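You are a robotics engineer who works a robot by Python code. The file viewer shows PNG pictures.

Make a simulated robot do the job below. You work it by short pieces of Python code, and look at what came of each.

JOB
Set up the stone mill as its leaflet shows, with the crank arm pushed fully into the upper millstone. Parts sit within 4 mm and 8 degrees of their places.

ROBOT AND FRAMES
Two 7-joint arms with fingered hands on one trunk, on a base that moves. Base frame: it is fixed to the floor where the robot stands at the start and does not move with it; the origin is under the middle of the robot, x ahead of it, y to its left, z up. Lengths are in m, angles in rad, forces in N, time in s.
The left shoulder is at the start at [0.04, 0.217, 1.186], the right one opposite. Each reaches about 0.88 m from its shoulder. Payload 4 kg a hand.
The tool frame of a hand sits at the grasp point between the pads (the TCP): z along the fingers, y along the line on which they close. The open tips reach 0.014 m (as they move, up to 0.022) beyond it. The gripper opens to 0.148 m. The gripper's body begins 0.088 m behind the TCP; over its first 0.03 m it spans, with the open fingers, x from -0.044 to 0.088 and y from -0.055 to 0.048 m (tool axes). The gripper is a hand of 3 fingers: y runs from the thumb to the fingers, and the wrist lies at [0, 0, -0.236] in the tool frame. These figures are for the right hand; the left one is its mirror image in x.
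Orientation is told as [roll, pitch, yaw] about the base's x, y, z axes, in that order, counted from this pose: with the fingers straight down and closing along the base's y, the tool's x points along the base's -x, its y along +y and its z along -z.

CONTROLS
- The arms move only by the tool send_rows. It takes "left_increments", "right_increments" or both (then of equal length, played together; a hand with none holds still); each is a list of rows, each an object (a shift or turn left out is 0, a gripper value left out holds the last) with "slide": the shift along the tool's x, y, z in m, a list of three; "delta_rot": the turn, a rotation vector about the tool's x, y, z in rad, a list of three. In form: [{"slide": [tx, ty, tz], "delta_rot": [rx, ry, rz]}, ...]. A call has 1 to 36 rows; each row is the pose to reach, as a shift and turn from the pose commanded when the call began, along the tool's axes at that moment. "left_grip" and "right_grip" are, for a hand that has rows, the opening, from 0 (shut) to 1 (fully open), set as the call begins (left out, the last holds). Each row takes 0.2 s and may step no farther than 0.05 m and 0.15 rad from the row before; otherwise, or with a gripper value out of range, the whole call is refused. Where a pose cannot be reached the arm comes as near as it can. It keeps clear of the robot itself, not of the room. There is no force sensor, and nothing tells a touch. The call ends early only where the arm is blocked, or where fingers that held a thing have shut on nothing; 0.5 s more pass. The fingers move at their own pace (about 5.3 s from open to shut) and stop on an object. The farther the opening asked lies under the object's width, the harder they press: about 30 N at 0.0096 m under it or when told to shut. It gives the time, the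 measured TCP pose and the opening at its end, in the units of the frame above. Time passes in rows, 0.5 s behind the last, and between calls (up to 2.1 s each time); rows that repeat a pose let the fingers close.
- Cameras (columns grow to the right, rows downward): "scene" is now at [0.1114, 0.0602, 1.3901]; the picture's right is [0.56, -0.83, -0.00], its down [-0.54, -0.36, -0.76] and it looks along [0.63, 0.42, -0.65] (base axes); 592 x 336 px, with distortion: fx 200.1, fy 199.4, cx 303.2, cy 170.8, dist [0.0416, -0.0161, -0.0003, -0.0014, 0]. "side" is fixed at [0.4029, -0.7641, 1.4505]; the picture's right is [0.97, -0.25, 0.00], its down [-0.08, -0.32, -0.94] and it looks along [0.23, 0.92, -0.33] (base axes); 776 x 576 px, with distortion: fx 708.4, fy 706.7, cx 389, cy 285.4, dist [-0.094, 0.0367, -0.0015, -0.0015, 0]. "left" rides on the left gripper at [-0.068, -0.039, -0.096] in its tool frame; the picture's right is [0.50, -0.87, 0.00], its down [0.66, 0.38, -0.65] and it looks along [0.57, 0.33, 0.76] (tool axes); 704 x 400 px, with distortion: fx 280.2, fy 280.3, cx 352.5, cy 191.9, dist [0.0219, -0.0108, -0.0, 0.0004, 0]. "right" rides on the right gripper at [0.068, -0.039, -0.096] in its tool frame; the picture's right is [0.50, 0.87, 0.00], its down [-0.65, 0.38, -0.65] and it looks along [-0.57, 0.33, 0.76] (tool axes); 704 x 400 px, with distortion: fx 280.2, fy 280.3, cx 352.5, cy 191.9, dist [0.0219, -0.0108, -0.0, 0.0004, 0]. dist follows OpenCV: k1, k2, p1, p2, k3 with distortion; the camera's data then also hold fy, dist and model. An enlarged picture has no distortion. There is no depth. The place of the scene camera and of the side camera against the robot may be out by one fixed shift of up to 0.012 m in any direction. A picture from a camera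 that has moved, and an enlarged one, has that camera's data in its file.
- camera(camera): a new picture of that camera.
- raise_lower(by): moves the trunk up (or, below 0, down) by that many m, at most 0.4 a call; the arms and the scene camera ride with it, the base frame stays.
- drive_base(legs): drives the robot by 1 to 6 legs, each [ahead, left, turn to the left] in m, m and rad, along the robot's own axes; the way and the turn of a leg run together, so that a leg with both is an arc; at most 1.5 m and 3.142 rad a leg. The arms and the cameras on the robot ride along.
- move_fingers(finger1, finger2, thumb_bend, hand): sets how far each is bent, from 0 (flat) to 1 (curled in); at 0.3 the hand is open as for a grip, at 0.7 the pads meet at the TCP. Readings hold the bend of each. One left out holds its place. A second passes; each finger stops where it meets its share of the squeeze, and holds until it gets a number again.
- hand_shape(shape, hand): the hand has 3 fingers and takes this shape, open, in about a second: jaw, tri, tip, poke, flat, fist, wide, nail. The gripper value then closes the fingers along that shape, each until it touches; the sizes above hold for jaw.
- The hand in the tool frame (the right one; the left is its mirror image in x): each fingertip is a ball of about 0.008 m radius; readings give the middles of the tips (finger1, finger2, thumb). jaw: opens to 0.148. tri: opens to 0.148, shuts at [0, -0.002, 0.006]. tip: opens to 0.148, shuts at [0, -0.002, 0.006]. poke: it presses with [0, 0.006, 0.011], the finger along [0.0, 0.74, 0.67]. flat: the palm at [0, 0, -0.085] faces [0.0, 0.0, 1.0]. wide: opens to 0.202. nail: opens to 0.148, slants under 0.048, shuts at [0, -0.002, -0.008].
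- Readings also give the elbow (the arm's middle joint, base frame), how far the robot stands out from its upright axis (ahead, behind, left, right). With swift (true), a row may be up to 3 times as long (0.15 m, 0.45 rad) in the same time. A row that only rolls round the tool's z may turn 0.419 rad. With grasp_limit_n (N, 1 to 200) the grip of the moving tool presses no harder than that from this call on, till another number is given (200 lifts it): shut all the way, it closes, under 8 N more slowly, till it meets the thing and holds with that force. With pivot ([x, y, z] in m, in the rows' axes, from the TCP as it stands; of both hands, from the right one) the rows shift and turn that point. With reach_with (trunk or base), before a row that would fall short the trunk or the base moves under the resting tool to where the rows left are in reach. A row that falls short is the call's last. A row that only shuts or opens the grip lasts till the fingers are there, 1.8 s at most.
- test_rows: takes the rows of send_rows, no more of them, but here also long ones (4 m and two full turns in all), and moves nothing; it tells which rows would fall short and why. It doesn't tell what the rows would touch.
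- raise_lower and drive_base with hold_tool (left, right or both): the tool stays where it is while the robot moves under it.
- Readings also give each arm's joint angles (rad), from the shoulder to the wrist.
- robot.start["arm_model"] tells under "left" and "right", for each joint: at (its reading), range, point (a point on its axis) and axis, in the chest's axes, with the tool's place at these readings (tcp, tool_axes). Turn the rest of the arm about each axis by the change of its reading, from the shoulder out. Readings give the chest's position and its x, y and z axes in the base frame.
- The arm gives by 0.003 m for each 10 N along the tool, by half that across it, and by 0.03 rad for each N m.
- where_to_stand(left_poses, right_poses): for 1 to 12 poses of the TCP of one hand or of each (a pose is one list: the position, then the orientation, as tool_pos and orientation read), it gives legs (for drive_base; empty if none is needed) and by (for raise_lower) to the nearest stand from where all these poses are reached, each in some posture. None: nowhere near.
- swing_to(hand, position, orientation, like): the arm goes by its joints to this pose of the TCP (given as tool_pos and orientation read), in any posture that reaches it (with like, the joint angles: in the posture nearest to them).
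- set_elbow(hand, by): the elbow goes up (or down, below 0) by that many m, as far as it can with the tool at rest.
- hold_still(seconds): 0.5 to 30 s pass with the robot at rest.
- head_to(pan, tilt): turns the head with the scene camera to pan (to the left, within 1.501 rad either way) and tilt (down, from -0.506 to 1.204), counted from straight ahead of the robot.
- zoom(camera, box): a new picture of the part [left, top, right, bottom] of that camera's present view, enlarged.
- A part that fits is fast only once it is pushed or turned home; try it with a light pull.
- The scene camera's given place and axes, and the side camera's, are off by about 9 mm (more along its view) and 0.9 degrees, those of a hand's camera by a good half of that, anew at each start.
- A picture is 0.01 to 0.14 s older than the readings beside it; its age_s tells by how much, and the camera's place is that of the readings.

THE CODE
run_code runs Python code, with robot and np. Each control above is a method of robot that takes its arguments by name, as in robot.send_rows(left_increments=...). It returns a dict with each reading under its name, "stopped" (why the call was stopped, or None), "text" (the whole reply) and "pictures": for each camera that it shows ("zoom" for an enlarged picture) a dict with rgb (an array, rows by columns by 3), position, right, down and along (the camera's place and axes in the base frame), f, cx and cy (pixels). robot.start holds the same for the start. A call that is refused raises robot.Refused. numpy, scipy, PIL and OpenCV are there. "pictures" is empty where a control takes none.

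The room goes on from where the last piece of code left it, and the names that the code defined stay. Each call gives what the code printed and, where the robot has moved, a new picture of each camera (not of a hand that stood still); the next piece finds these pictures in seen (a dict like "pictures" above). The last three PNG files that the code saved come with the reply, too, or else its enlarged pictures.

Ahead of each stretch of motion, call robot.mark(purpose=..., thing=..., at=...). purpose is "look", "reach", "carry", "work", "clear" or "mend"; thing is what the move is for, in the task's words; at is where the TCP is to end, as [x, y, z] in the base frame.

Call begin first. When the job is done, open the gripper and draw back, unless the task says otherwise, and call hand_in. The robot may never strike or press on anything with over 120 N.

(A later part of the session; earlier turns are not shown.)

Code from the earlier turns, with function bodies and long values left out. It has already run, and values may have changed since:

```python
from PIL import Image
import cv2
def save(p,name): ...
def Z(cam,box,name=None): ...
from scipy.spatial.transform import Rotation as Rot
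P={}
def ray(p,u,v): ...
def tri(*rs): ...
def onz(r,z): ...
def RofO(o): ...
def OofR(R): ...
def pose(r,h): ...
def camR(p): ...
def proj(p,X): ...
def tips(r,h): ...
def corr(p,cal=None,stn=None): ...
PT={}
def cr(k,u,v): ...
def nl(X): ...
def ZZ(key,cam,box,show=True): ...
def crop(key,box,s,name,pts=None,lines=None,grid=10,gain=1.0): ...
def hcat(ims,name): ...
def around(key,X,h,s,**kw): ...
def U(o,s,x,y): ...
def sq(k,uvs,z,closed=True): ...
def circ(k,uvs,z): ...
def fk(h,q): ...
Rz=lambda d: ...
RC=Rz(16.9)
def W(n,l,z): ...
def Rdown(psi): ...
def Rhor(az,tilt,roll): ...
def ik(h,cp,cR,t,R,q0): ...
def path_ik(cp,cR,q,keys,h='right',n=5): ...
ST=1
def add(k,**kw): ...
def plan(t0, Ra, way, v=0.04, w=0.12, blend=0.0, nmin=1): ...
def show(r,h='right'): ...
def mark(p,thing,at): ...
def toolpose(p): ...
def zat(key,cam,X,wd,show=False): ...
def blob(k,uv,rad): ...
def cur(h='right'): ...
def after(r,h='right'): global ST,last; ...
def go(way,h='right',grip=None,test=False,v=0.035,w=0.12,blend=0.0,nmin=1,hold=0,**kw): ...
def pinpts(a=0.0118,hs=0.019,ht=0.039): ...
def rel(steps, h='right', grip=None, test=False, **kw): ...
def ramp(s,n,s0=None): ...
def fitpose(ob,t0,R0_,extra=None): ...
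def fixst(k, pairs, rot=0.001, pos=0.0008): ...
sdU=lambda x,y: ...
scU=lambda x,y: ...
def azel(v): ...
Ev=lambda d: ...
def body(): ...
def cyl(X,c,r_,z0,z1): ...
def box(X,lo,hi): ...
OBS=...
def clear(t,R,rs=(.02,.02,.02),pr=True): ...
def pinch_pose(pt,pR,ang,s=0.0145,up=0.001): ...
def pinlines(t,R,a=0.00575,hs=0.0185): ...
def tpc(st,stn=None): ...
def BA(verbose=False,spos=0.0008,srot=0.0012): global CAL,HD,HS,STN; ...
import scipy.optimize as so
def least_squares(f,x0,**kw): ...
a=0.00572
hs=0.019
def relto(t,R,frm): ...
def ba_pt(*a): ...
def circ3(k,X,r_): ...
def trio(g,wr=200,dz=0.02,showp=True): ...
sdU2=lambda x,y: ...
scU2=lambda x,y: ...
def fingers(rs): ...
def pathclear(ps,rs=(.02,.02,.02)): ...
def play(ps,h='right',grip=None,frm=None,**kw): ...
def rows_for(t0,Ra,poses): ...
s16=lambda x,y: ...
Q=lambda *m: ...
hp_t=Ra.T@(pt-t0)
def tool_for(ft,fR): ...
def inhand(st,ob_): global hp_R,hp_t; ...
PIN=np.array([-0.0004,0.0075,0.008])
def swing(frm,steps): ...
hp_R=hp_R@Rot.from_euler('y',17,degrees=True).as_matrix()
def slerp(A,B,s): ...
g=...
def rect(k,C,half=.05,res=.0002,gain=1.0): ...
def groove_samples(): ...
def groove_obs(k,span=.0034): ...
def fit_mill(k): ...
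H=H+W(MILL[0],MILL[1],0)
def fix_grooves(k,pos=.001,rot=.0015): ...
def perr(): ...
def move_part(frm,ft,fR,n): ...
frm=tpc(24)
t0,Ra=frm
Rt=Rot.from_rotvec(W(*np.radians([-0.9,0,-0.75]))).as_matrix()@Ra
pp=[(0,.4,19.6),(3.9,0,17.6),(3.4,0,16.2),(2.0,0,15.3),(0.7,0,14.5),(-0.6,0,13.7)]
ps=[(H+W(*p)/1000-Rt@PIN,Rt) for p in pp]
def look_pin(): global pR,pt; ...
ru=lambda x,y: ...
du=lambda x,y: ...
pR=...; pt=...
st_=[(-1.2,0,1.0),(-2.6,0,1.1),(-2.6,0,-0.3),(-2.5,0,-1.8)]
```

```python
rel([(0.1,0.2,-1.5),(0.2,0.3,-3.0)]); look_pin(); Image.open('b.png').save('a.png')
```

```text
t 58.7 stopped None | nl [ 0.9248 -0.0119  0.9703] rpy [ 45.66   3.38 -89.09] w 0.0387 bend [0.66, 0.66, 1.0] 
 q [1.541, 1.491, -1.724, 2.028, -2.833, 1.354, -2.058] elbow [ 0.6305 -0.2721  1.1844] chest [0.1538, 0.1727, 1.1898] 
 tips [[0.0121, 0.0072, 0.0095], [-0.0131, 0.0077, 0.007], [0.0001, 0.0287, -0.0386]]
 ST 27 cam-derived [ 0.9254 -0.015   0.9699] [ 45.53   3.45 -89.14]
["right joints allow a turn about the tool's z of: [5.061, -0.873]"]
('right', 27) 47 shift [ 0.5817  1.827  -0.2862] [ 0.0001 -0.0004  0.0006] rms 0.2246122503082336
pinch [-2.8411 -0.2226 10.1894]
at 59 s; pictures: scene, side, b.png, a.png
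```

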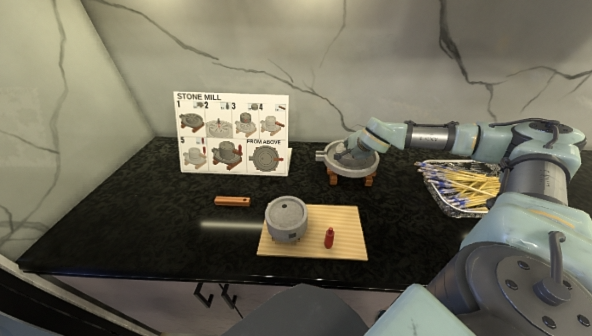

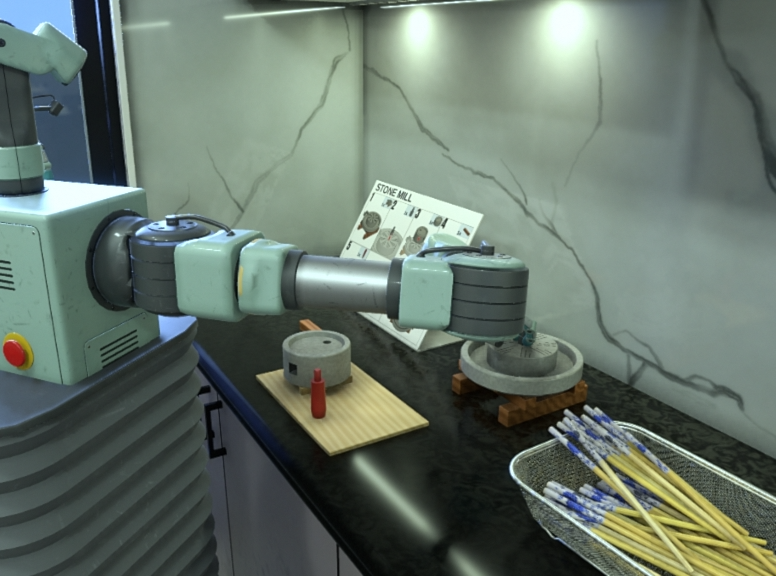

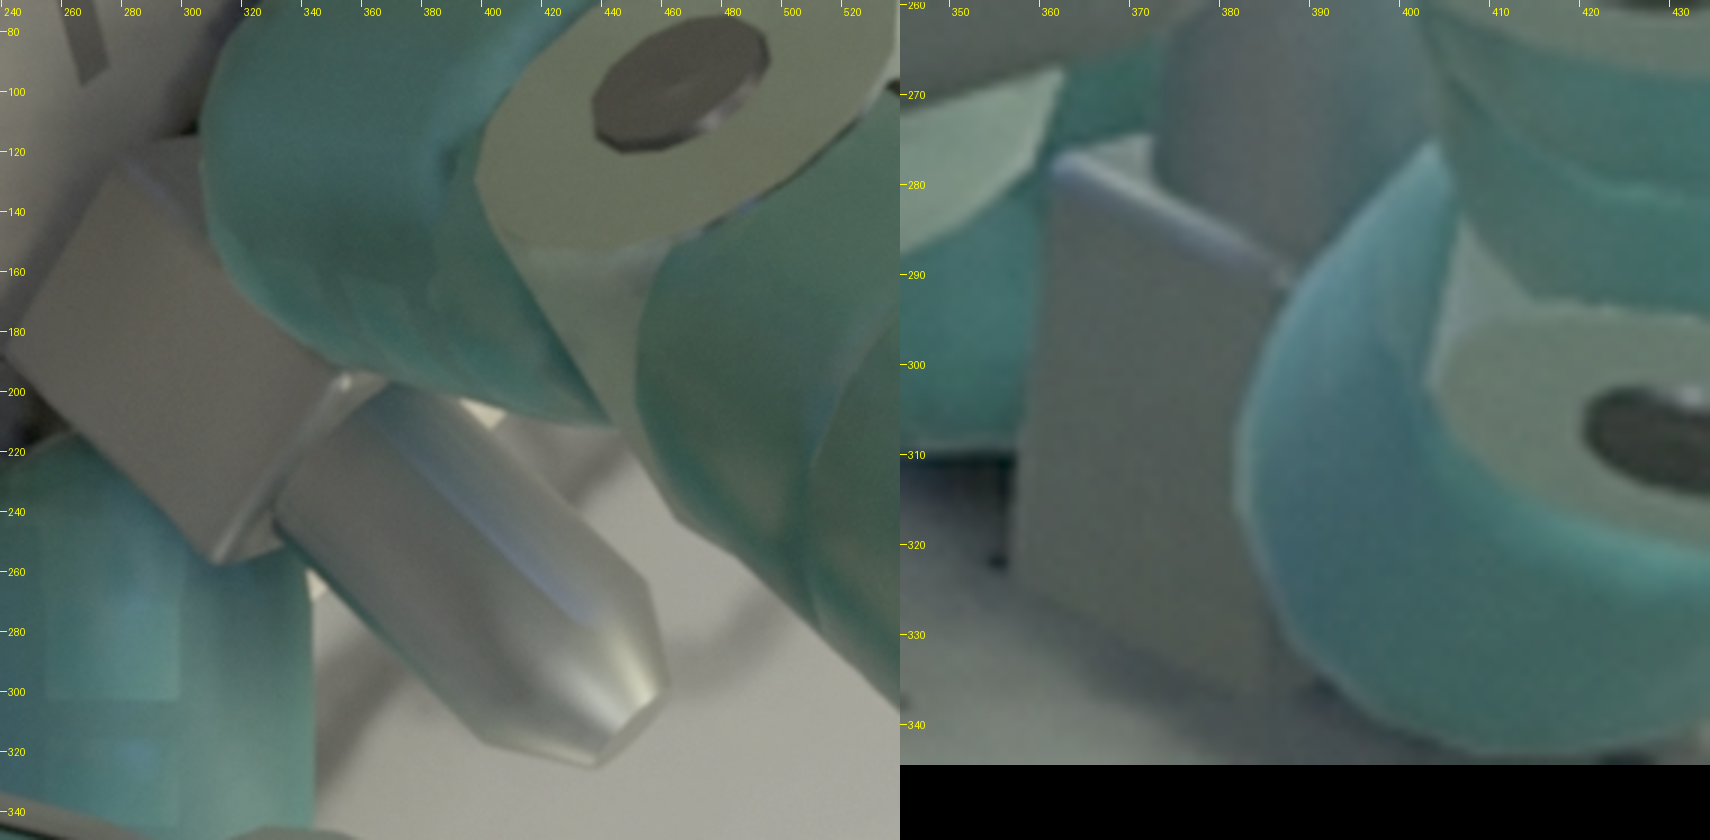

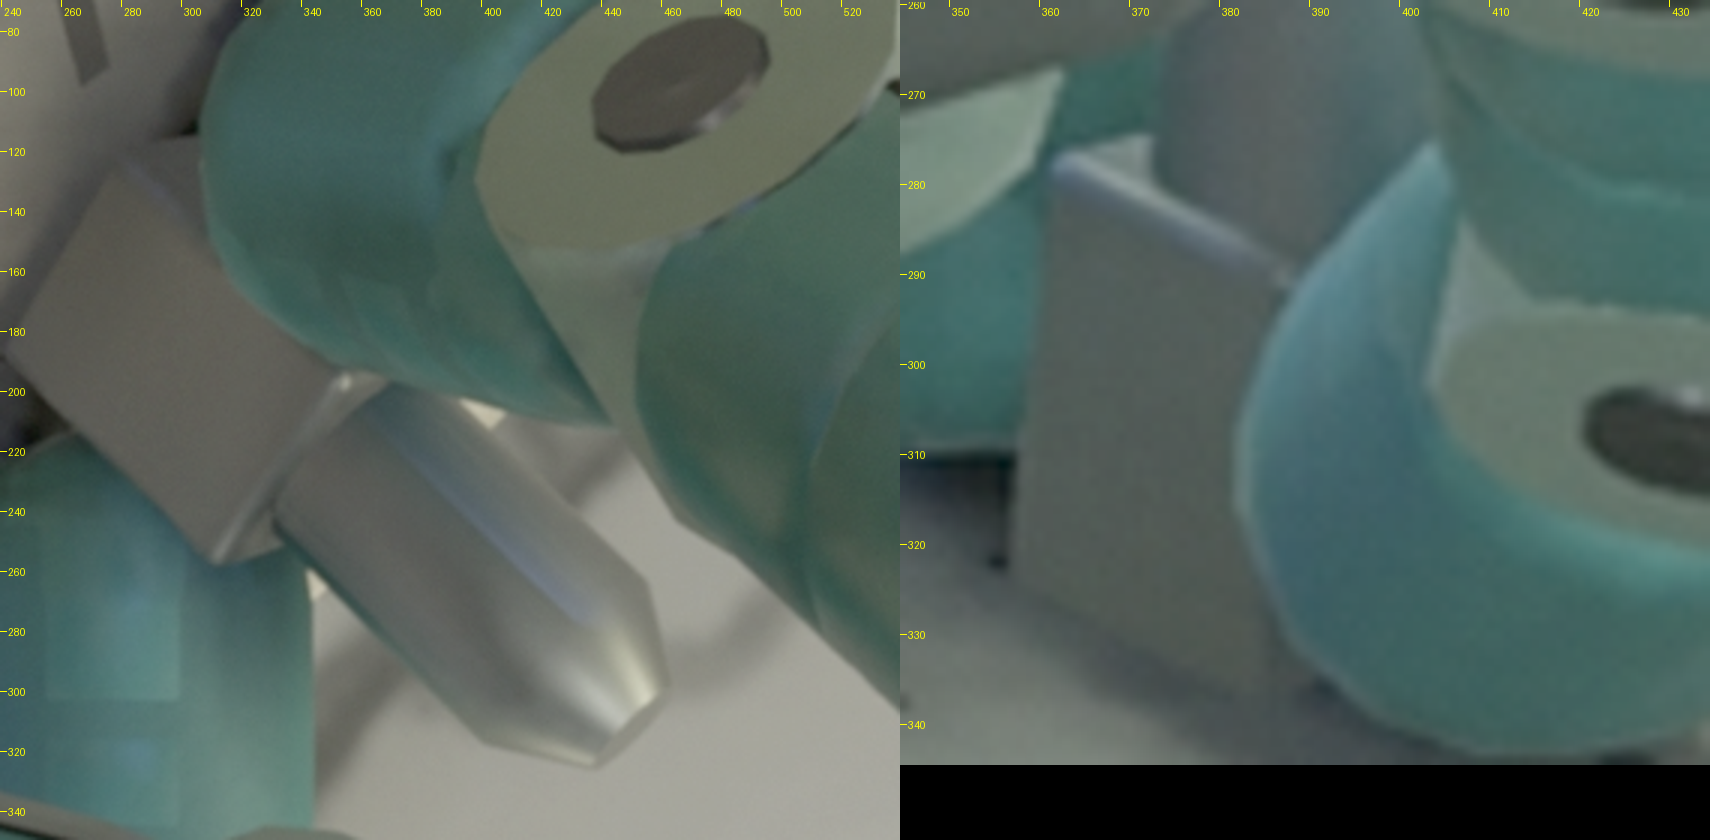

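```python
mark('clear','pivot pin',tpc(27)[0])
after(robot.move_fingers(finger1=0.62,finger2=0.62,hand='right')); trio(g,dz=0)
```

```text
t 60.0 stopped None | nl [ 0.9247 -0.0118  0.9698] rpy [ 45.66   3.38 -89.09] w 0.0385 bend [0.61, 0.62, 1.0] 
 q [1.541, 1.489, -1.724, 2.028, -2.833, 1.354, -2.056] elbow [ 0.6305 -0.2721  1.1844] chest [0.1538, 0.1727, 1.1898] 
 tips [[0.0197, 0.0117, 0.0082], [-0.0188, 0.0115, 0.0061], [0.0001, 0.0287, -0.0386]]
 ST 28 cam-derived [ 0.9253 -0.0148  0.9695] [ 45.5    3.45 -89.14]
at 60 s; pictures: scene, side, r28.png, d28.png, s28.png
```

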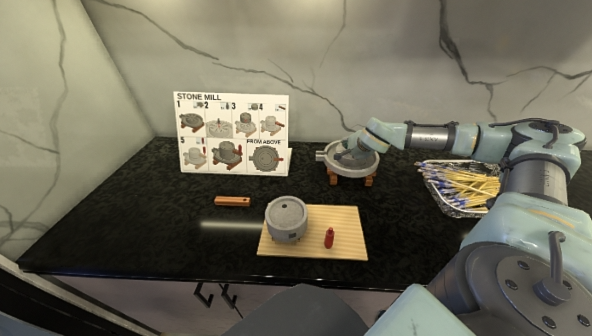

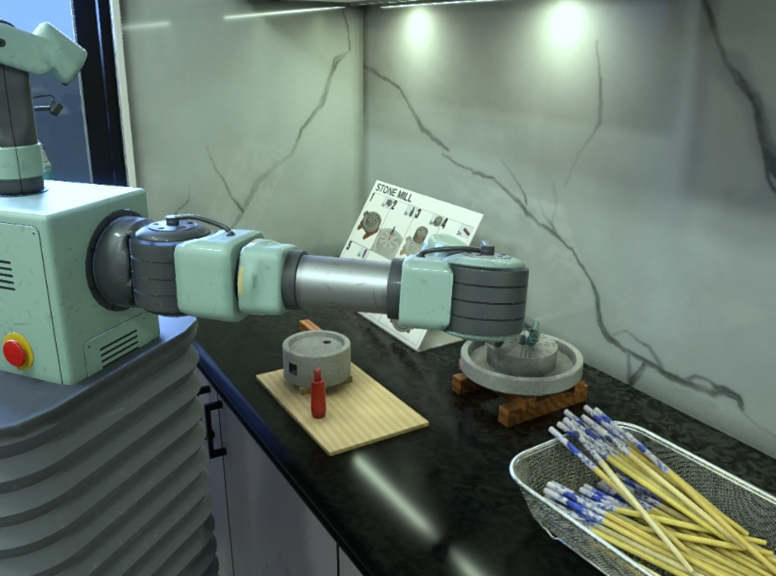

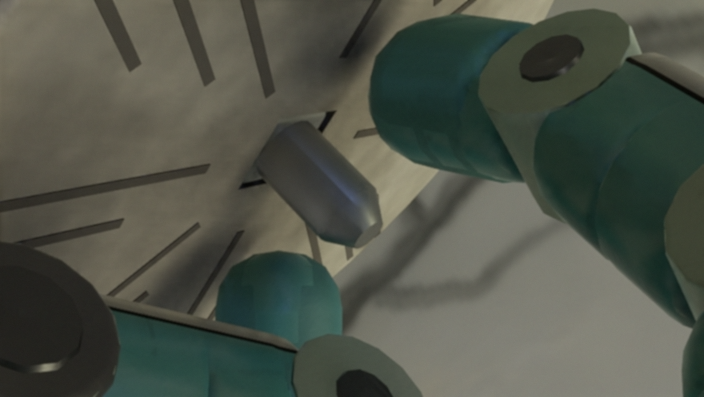

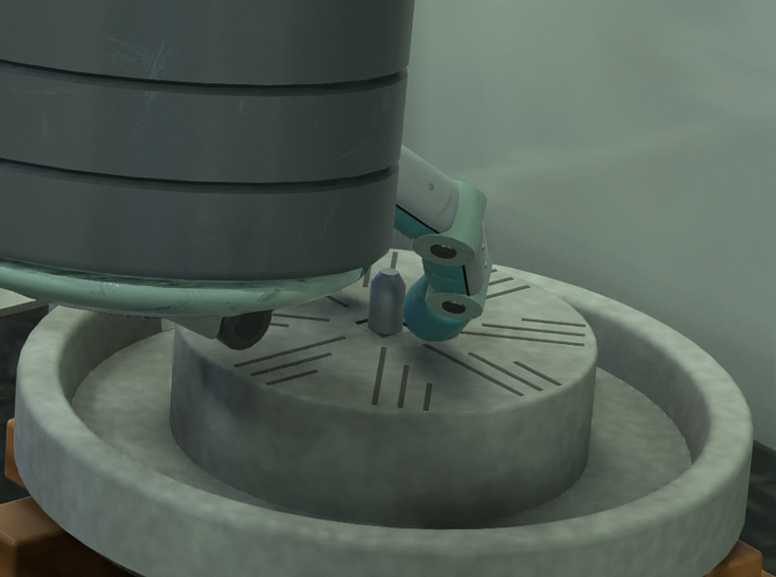

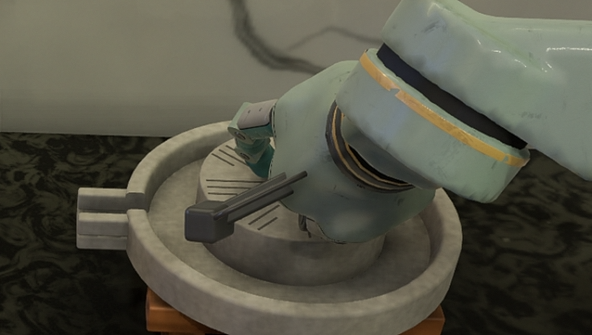

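```python
def tang(items,c0,r0):
    rs=[cr(k,*uv) for k,uv in items]
    def f(x): return [abs(np.cross(np.r_[x[:2],0]-nl(o)*[1,1,0],nl(d)*[1,1,0]/np.linalg.norm(d[:2]))[2])-x[2] for o,d in rs]
    s=so.least_squares(f,[*c0,r0],x_scale=.001); print(s.x,(s.fun*1000).round(2)); return s.x
SC=tang([('sd1',(166.5,175)),('sd1',(409,170)),('sd1',(409,240)),('s1e',(76,140)),('s1e',(82,185)),('s1e',(321.5,140)),('sc8',(356,210)),('sc8',(551,210)),('rt1',(357,275)),('rt1',(572,238))],(.654,.204),.059)
print(nl(PT['sqTL']),nl(PT['sqTR']),nl(PT['sqBL']),nl(PT['sqBR']))
sqc=np.mean([nl(PT[k]) for k in('sqTL','sqTR','sqBL','sqBR')],0); fd=nl(PT['feed'])
print(np.degrees(np.arctan2(*(sqc[:2]-SC[:2])[::-1])),np.degrees(np.arctan2(*(sqc-fd)[1::-1])))
OBS['pin']=lambda X:cyl(X,nl(H)[:2],.005,.95,.979)
frm=tpc(27); t0,Ra=frm; tS=W(SC[0],SC[1],.975); RS=Rdown(110); Rm=Rdown(215)
ps=plan(t0,Ra,[(t0+[0,0,.035],slerp(Ra,Rm,.1)),(W(.84,.06,1.04),Rm),(tS+[0,0,.04],Rdown(120)),(tS,RS)],v=.03,w=.13,blend=1.2); print(len(ps)); pathclear(ps,(.03,.03,None)); pathclear(ps[6:],(.082,)*3)
mark('reach','upper millstone',W(SC[0],SC[1],.912))
if play(ps,frm=frm,grip=1.0,grasp_limit_n=200): g=W(SC[0],SC[1],.93); trio(g,wr=450)
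```

```text
[0.6543 0.2049 0.0602] [-0.72  0.16 -0.18 -0.61  0.58  0.13 -0.41 -0.04 -0.02  1.11]
[0.5957 0.1943 0.9211] [0.6027 0.1749 0.9212] [0.5955 0.194  0.9016] [0.6027 0.1753 0.9013]
-159.79876564572106 -160.06248781626905
26
{'basin': ((27.5, 20), 0), 'lower': ((15.0, 20), 0), 'stone': ((17.5, 15), 25), 'pin': ((13.6, 19), 0)}
{'stone': ((26.6, 14), 19), 'handle': ((35.8, 15), 19)}
t 66.5 stopped None | nl [0.6543 0.2064 0.9735] rpy [ -0.06   0.   109.84] w 0.1473 bend [0.3, 0.3, 0.27] 
 q [1.325, 0.822, -1.173, 2.143, -2.464, 2.334, 0.738] elbow [ 0.7194 -0.0578  1.1375] chest [0.1536, 0.1759, 1.1912] 
 tips [[0.0708, 0.0408, 0.0059], [-0.071, 0.0411, 0.0061], [0.0, -0.0824, 0.0062]]
 ST 29 cam-derived [0.6539 0.205  0.9742] [ -0.11   0.15 109.86]
["right joints allow a turn about the tool's z of: [2.618, -4.014]"]
at 66 s; pictures: scene, right, side, r29.png, d29.png, s29.png
```

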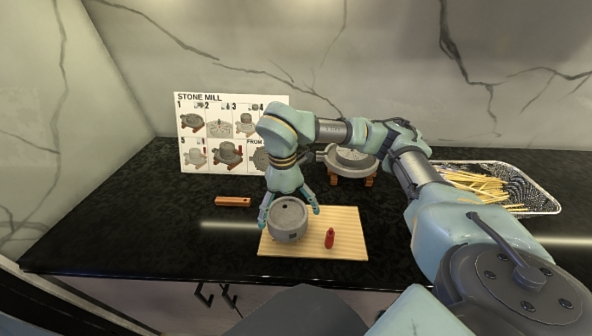

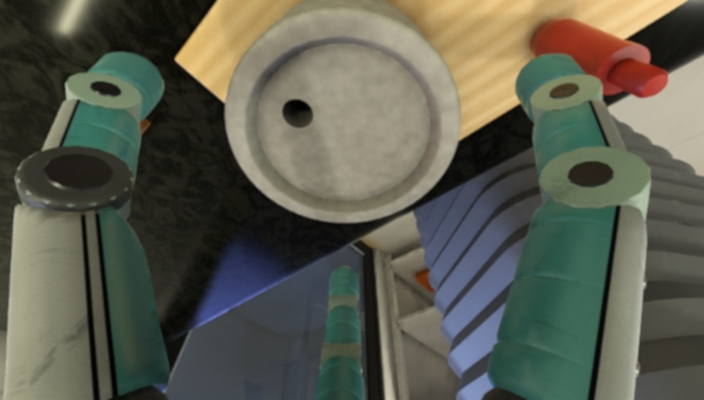

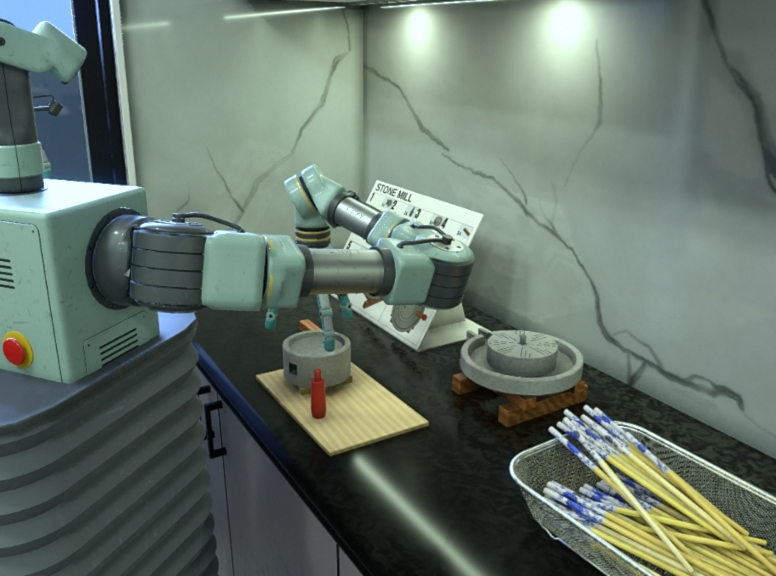

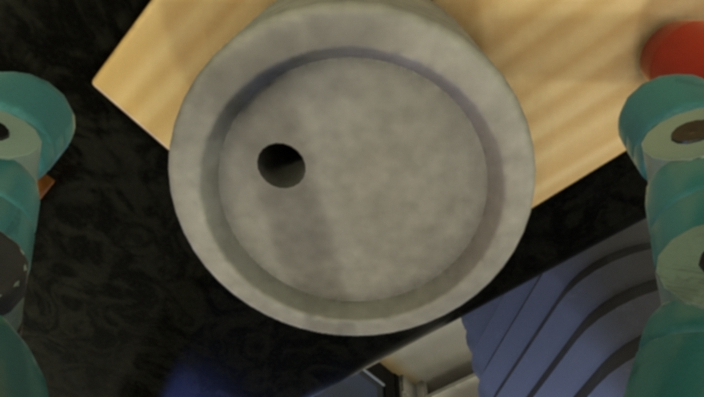

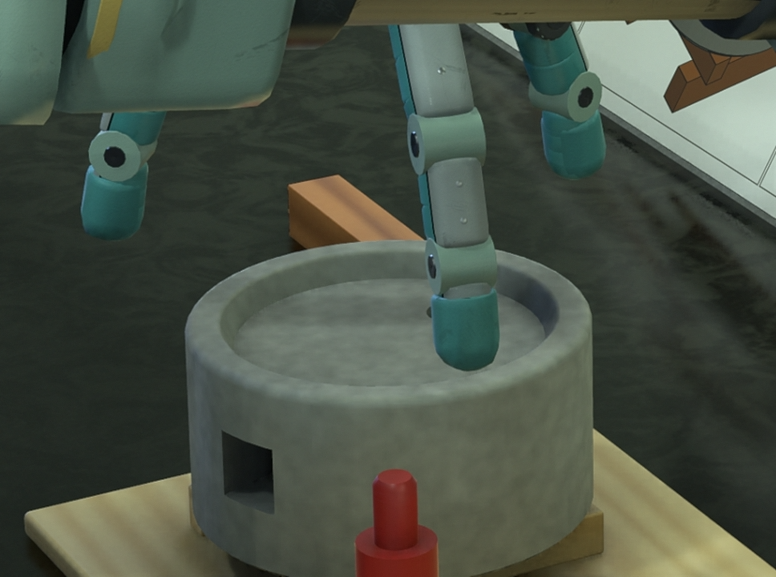

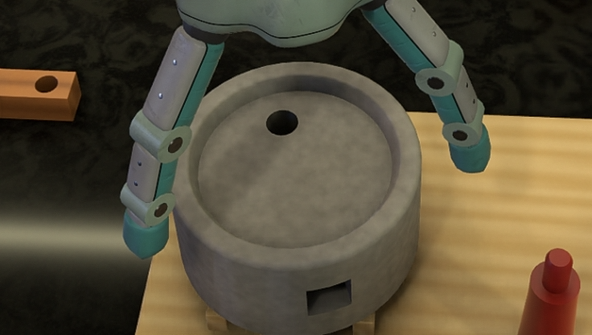

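```python
zat('r29b','right',PT['hTop'],200,0); zat('d29m','side',H,129,0); zat('s29m','scene',H,98,0)
print(proj(corr(P['r29']),PT['feed']),proj(corr(P['r29b']),PT['hTop']))
fixst('r29',[('r29',PT['feed'],(281.5,165.5))])
print(circ('r29',[(220,180),(487,185),(355,57),(355,300.5)],PT['feed'][2]),nl(tpc(29)[0]))
SC=tang([('d29',(186,340)),('d29',(189,480)),('d29',(592.5,330)),('d29',(593.5,480)),('s1e',(76,140)),('s1e',(82,185)),('s1e',(321.5,140)),('sc8',(356,210)),('sc8',(551,210))],SC[:2],SC[2])
def ring(c,z,r_,R=np.eye(3)): return [c+R@(Ev(d)*r_+[0,0,z]) for d in range(0,361,5)]
c=W(SC[0],SC[1],0)
crop('sd1',(150,90,430,350),3,'a.png',grid=20,lines=[ring(c,.878,SC[2]),ring(c,.941,SC[2])])
hcat([around('d29m',H+[0,0,.01],50,5,pts=[H+[0,0,.018]]),around('s29m',H+[0,0,.01],25,10,pts=[H+[0,0,.018]])],'b.png'); save(P['d29m'],'c.png')
```

```text
[[280.6767 165.9284]] [[512.0045 200.2393]]
('right', 29) shift nl mm [0.0845 0.2435 0.0917] res [-0.1  0. ]
(array([0.6539, 0.2045, 0.0457]), np.float64(0.0001552126618131061)) [0.654  0.2052 0.9742]
[0.6544 0.2048 0.0601] [-0.48  0.45  0.06 -0.08 -0.46  0.74  0.1  -0.26 -0.07]
d29m origin 337 204 scale 5
s29m origin 275 128 scale 10
at 66 s; pictures: a.png, b.png, c.png
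```

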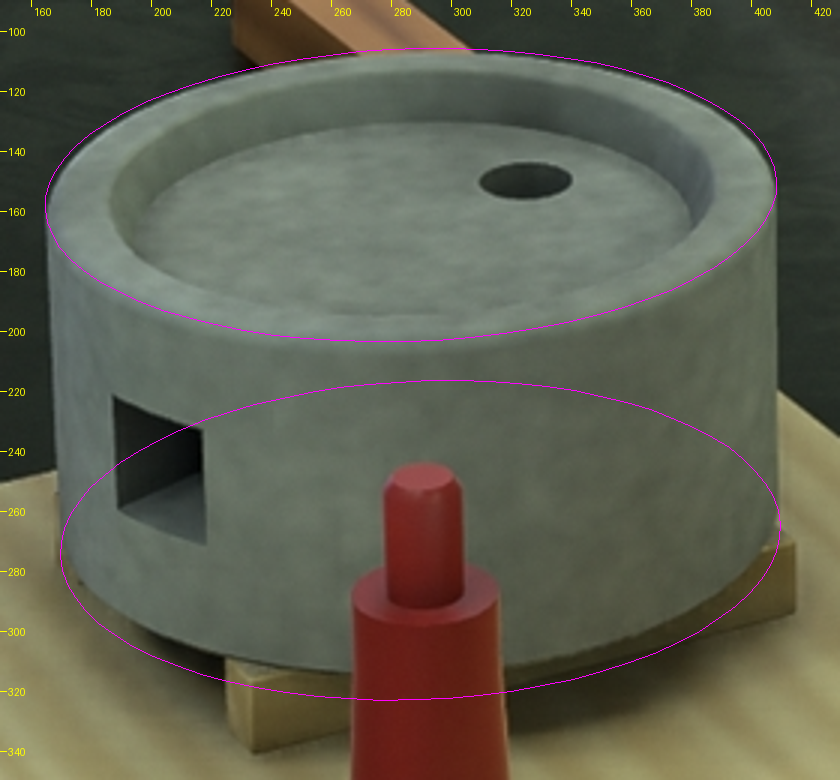

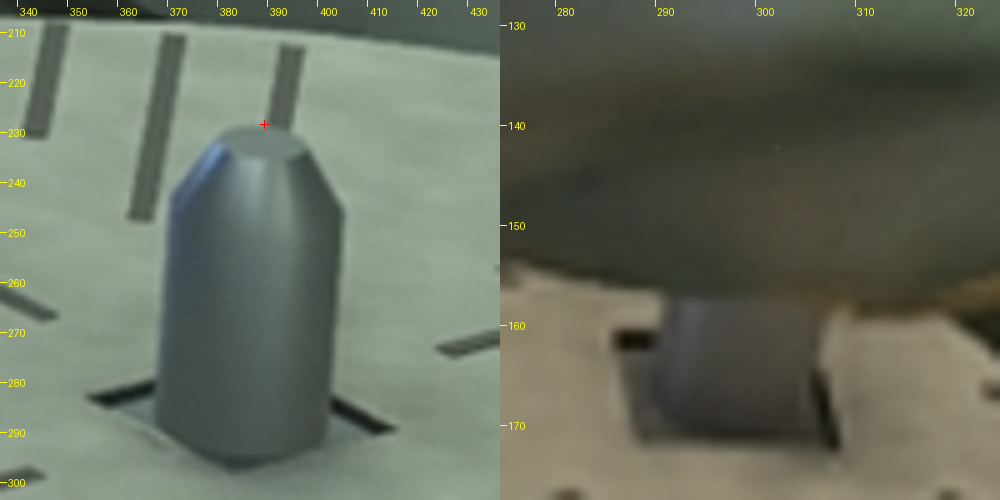

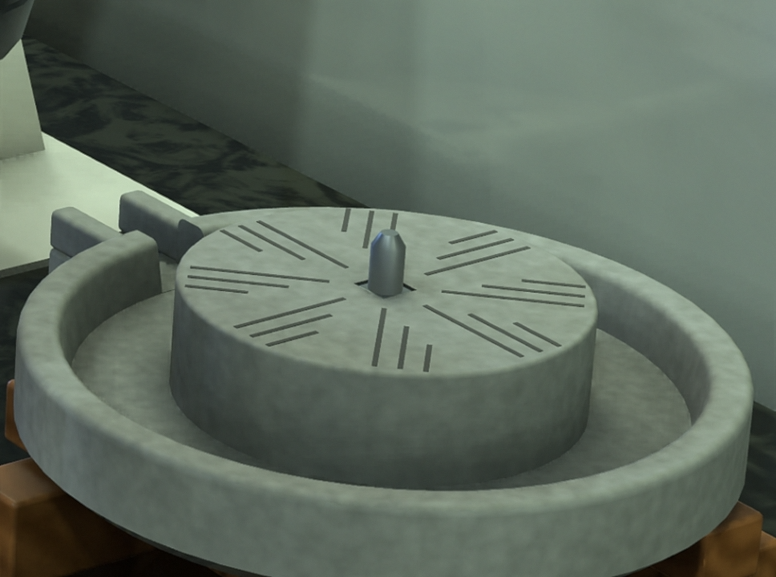

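```python
frm=tpc(29); tG=W(.6541,.2046,.914)
play(plan(*frm,[(tG,Rdown(110))],v=.018),frm=frm,grip=0.92)
rel([(0,0,0)],grip=0)
trio(g,wr=450,dz=0)
```

```text
t 68.1 stopped None | nl [0.6528 0.2063 0.9135] rpy [ -0.06   0.   109.84] w 0.1342 bend [0.33, 0.33, 0.34] 
 q [1.189, 0.826, -1.204, 2.135, -2.539, 2.213, 0.777] elbow [ 0.7117 -0.0659  1.1023] chest [0.1536, 0.1758, 1.1912] 
 tips [[0.0664, 0.0376, 0.0058], [-0.0664, 0.0381, 0.0059], [0.0005, -0.0757, 0.0057]]
 ST 30 cam-derived [0.6539 0.205  0.9144] [ -0.08   0.14 109.94]
["right joints allow a turn about the tool's z of: [2.443, -4.189]"]
t 70.1 stopped None | nl [0.6544 0.2059 0.9144] rpy [  0.     0.   109.84] w 0.1127 bend [0.39, 0.39, 0.4] 
 q [1.189, 0.826, -1.204, 2.133, -2.536, 2.213, 0.773] elbow [ 0.7117 -0.0659  1.1023] chest [0.1539, 0.176, 1.1912] 
 tips [[0.0566, 0.0322, 0.0059], [-0.0559, 0.0322, 0.0063], [-0.0005, -0.0631, 0.007]]
 ST 31 cam-derived [0.6562 0.2044 0.9145] [ -0.03   0.12 109.93]
["right joints allow a turn about the tool's z of: [2.443, -4.189]"]
at 70 s; pictures: scene, right, side, r31.png, d31.png, s31.png
```

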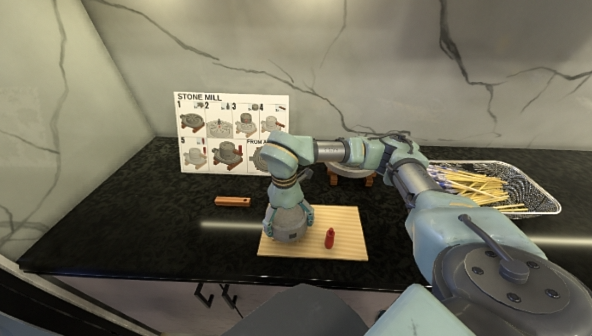

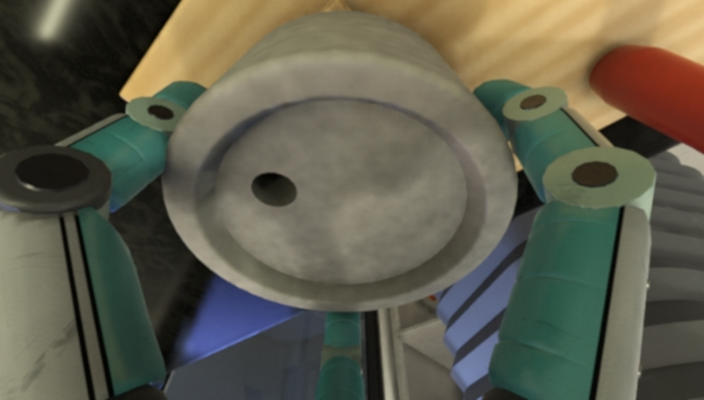

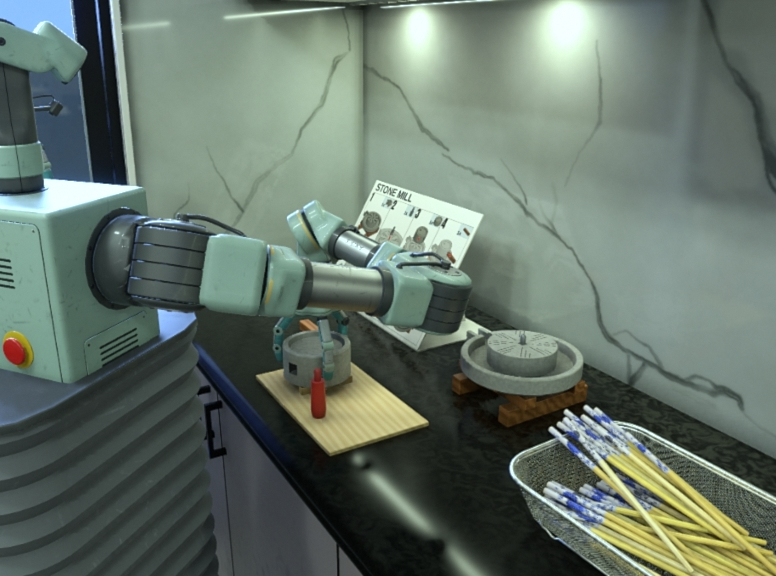

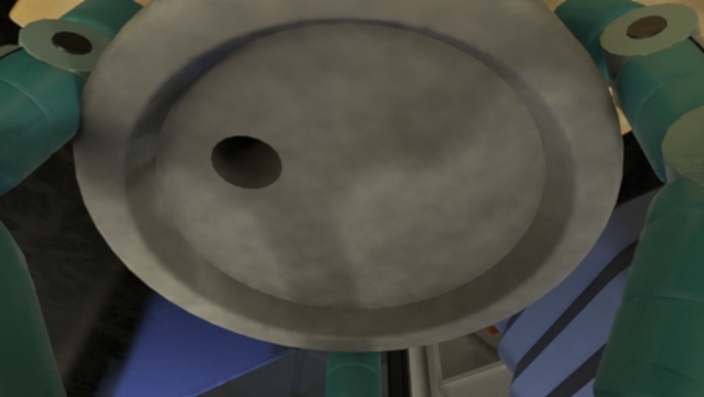

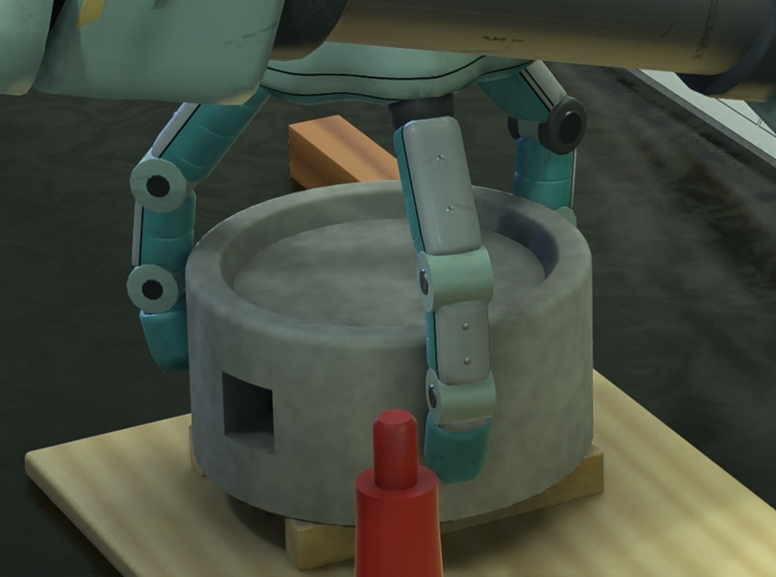

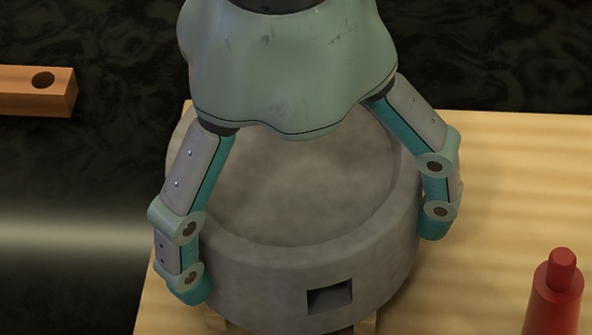

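```python
mark('carry','upper millstone',H+[0,0,.034])
def feed_in_hand(k):
    p=ZZ(k,'right',[200,130,400,243],0); a_=cv2.GaussianBlur(p['rgb'][...,1].astype(float),(0,0),9); v,u=np.unravel_index(a_[60:-60,120:420].argmin(),a_[60:-60,120:420].shape); return p
feed_in_hand('f31')
rel([(0,0,3),(0,0,9),(0,0,16)])
feed_in_hand('f32'); trio(g,wr=450,dz=0,showp=False)
hcat([Image.fromarray(P[k]['rgb']) for k in('f31','f32')],'a.png'); save(P['d32'],'b.png')
```

```text
t 71.3 stopped None | nl [0.654  0.2043 0.9298] rpy [ -0.06   0.   109.84] w 0.1125 bend [0.39, 0.39, 0.4] 
 q [1.223, 0.829, -1.199, 2.143, -2.517, 2.241, 0.771] elbow [ 0.7134 -0.0633  1.1105] chest [0.1536, 0.1764, 1.1921] 
 tips [[0.0566, 0.0322, 0.0059], [-0.0559, 0.0322, 0.0063], [-0.0005, -0.0631, 0.007]]
 ST 32 cam-derived [0.6556 0.2047 0.9292] [ -0.17   0.22 109.8 ]
["right joints allow a turn about the tool's z of: [2.443, -4.189]"]
at 71 s; pictures: scene, right, side, a.png, b.png
```

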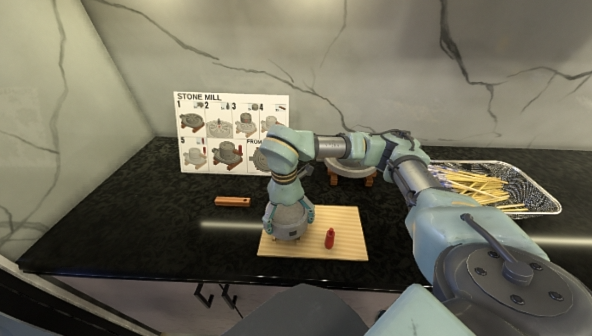

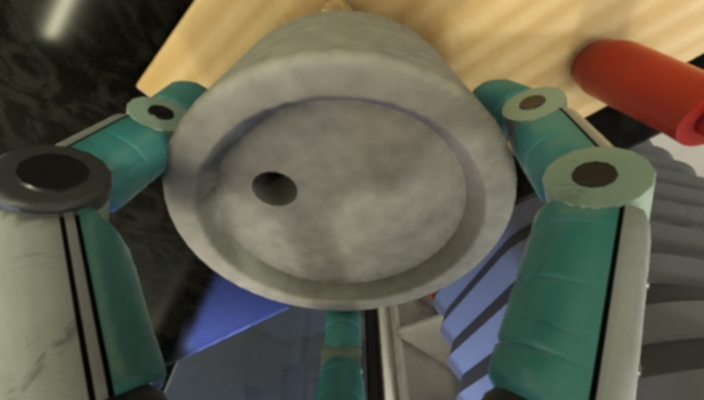

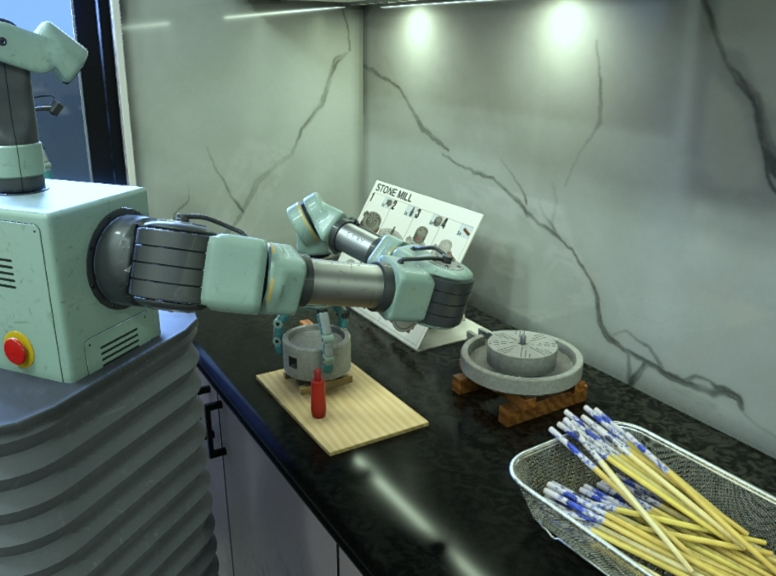

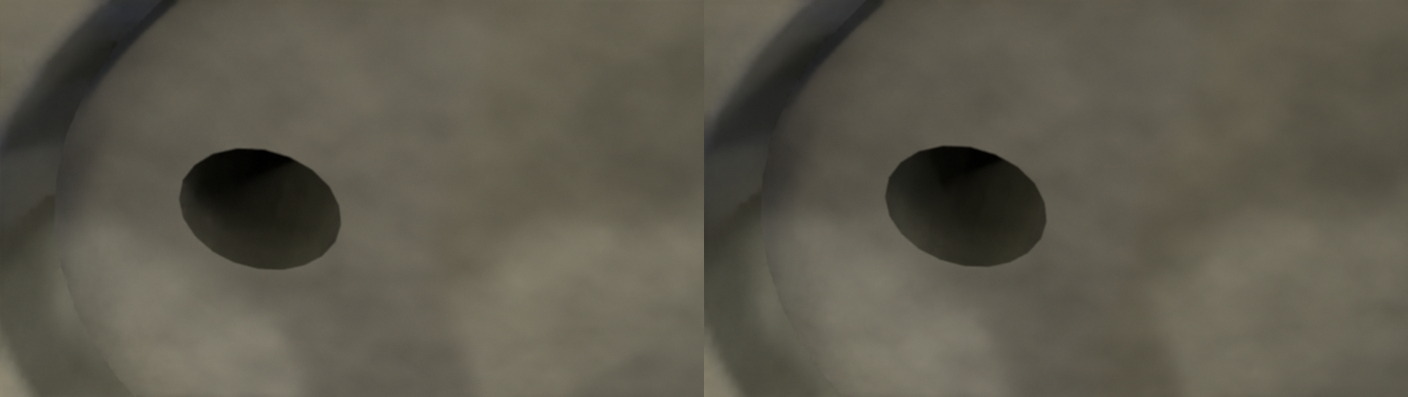

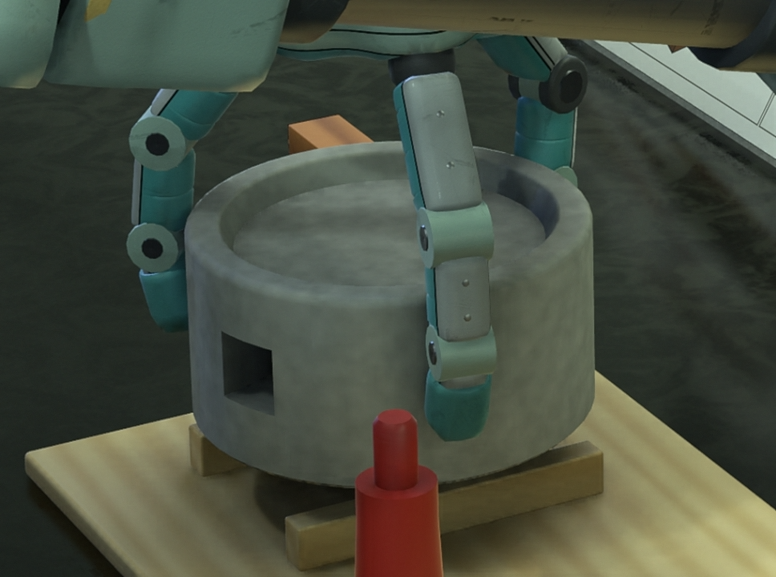

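```python
frm=cur(); t0,Ra=frm; t0=W(.6545,.2047,.9295); frm=(t0,Ra)
tH=H+[0,0,.059]; RH=Rdown(179.6)
ps=plan(t0,Ra,[(W(.67,.195,1.0),Rdown(116)),(W(.80,.09,1.04),Rdown(148)),(tH+[0,0,.016],RH),(tH,RH)],v=.028,w=.1,blend=1.3); print(len(ps)); print(np.array([nl(t) for t,R in ps]).round(3))
if play(ps,frm=frm):
    g=H+[0,0,.03]; trio(g,wr=600,dz=0); feed_in_hand('f33')
```

```text
17
[[ 0.657  0.203  0.939]
 [ 0.661  0.201  0.959]
 [ 0.669  0.195  0.984]
 [ 0.685  0.183  1.002]
 [ 0.705  0.167  1.011]
 [ 0.726  0.15   1.017]
 [ 0.746  0.133  1.024]
 [ 0.767  0.117  1.03 ]
 [ 0.788  0.1    1.035]
 [ 0.81   0.083  1.038]
 [ 0.831  0.067  1.039]
 [ 0.853  0.051  1.038]
 [ 0.875  0.034  1.037]
 [ 0.897  0.018  1.036]
 [ 0.919  0.002  1.034]
 [ 0.933 -0.008  1.024]
 [ 0.94  -0.013  1.018]]
t 75.5 stopped None | nl [ 0.9432 -0.0118  1.0159] rpy [ -0.29  -0.06 179.75] w 0.1124 bend [0.39, 0.39, 0.4] 
 q [1.744, 1.121, -1.63, 1.11, -2.246, 2.075, -1.613] elbow [ 0.6998 -0.1586  1.2211] chest [0.1571, 0.1758, 1.191] 
 tips [[0.0566, 0.0322, 0.0059], [-0.0562, 0.0325, 0.0051], [-0.0005, -0.0631, 0.007]]
 ST 33 cam-derived [ 0.9434 -0.0131  1.0163] [ -0.33  -0.09 179.72]
["right joints allow a turn about the tool's z of: [4.887, -1.396]"]
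at 76 s; pictures: scene, right, side, r33.png, d33.png, s33.png
```

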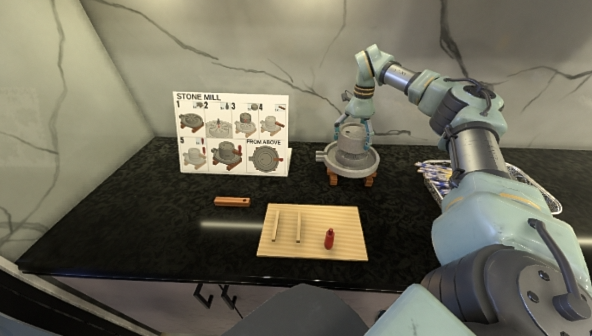

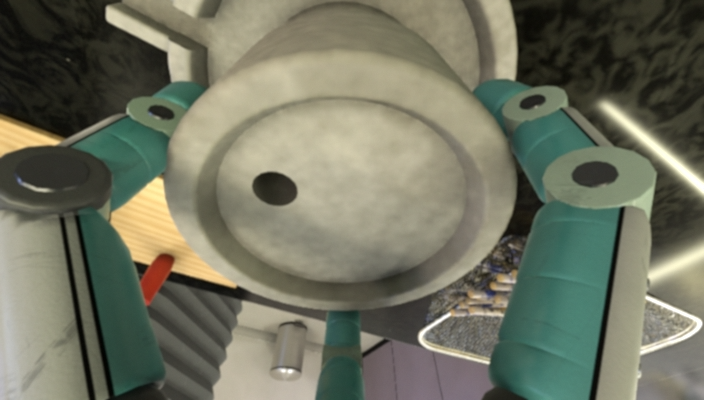

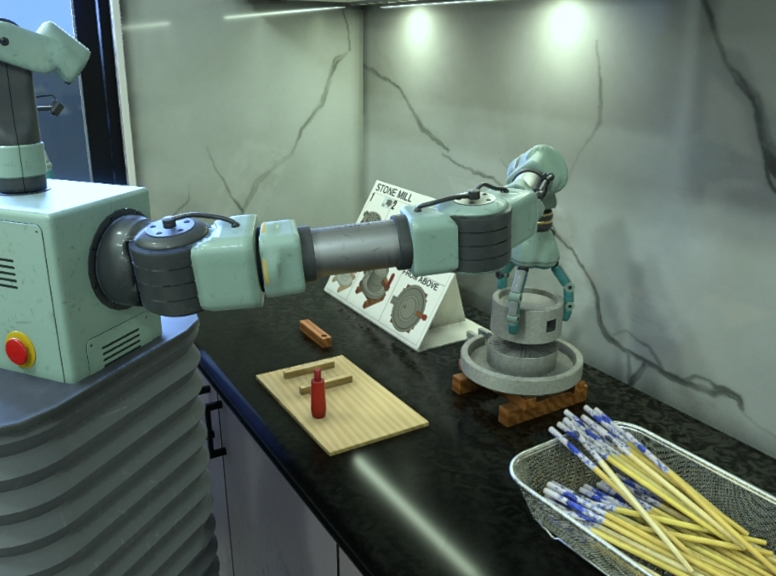

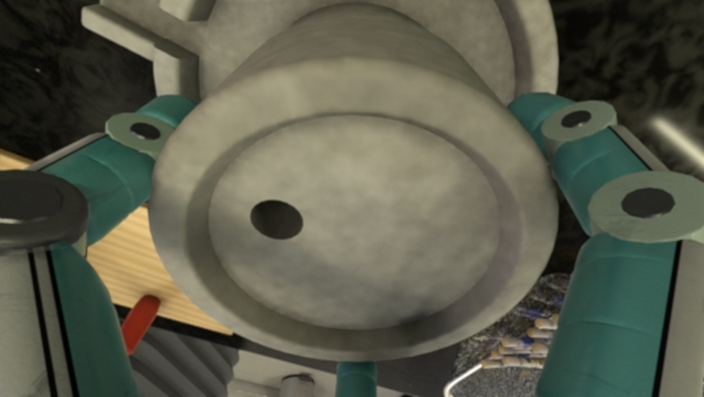

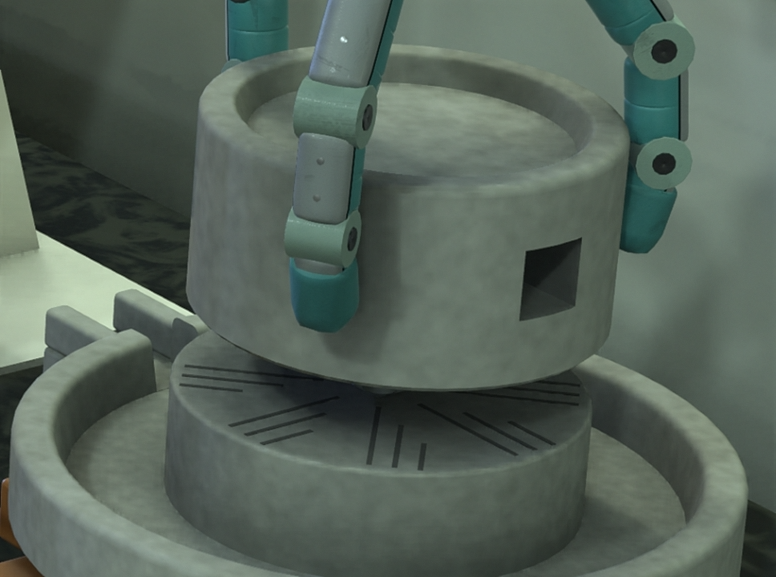

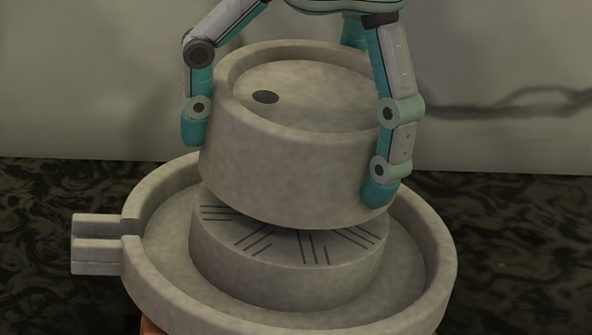

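```python
fix_grooves('s33')
def side_off(k,uv,C):
    o,d_=cr(k,*uv); return np.cross(d_*[1,1,0]/np.linalg.norm(d_[:2]),(o-C)*[1,1,0])[2]*1000, azel(d_)[0]
for k,uv in(('d33',(187,290)),('d33',(612,325)),('d33',(165.5,440)),('d33',(590,440)),('s33',(198,168)),('s33',(190.5,220)),('s33',(388,245))): print(k,uv,np.round(side_off(k,uv,H),2))
# stone frame: origin at bottom centre, x toward the square socket
c0=W(.6541,.2046,.881); Rs0=RC@Rz(200.1); SM={k:Rs0.T@(PT[k]-c0) for k in('sqTL','sqTR','sqBL','sqBR','feed')}; print(SM)
t,R=tpc(33); b=blob('f33',(262,205),120); print(b)
ob=[('d33',SM['sqTL'],(525.5,250)),('d33',SM['sqTR'],(581.5,238)),('d33',SM['sqBL'],(519.5,321)),('d33',SM['sqBR'],(577,305)),('s33',SM['feed'],(265.5,97))]
Rs=R@Rdown(109.9).T@Rs0
s=so.least_squares(lambda x:np.concatenate([proj(corr(P[k]),x+Rs@m)[0]-uv for k,m,uv in ob]),H,x_scale=.001); print(nl(s.x-H)*1000,s.fun.round(1),azel(Rs[:,0]))
```

```text
('scene', 33) 36 shift [ 0.1344  0.0641 -0.0885] [-0.0001  0.0002 -0.0007] rms 0.06433538449916264
d33 (187, 290) [56.36 49.8 ]
d33 (612, 325) [-63.18  43.7 ]
d33 (165.5, 440) [59.97 50.  ]
d33 (590, 440) [-60.15  43.9 ]
s33 (198, 168) [59.8 -8.8]
s33 (190.5, 220) [59.97 -8.8 ]
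s33 (388, 245) [-61.92 -19.7 ]
{'sqTL': array([ 0.0584, -0.0104,  0.0401]), 'sqTR': array([0.0584, 0.0102, 0.0402]), 'sqBL': array([ 0.0586, -0.0102,  0.0206]), 'sqBR': array([0.0583, 0.0099, 0.0203]), 'feed': array([-0.027 ,  0.0001,  0.0525])}
[262.1474 205.8204]
[ 4.8615 -0.3761 22.9878] [ 0.3  2.3  0.7  0.2  1.3 -2.2 -2.7  0.3  0.2 -1.5] [-90.1  -0.3]
at 76 s; pictures: none, as the robot has not moved
```

```python
rel([(-2.5,.4,-.5),(-4.1,.6,-2),(-4.1,.6,-4.5),(-4.1,.6,-7.5),(-4.1,.6,-11),(-4.1,.6,-14)])
trio(g,wr=600,dz=0,showp=False); feed_in_hand('f34'); print(blob('f34',(262,205),120)); save(P['d34'],'a.png'); save(P['s34'],'b.png')
```

```text
t 78.0 stopped None | nl [ 0.9364 -0.0116  1.0036] rpy [ -0.29  -0.17 179.75] w 0.1124 bend [0.39, 0.39, 0.41] 
 q [1.709, 1.14, -1.616, 1.159, -2.232, 2.044, -1.566] elbow [ 0.6987 -0.1642  1.2153] chest [0.1572, 0.1758, 1.191] 
 tips [[0.0554, 0.0333, 0.0064], [-0.0562, 0.0325, 0.0051], [-0.0005, -0.0631, 0.007]]
 ST 34 cam-derived [ 0.9379 -0.0115  1.0027] [ -0.27  -0.24 179.68]
["right joints allow a turn about the tool's z of: [4.887, -1.396]"]
[263.3238 206.4023]
at 78 s; pictures: scene, right, side, a.png, b.png
```

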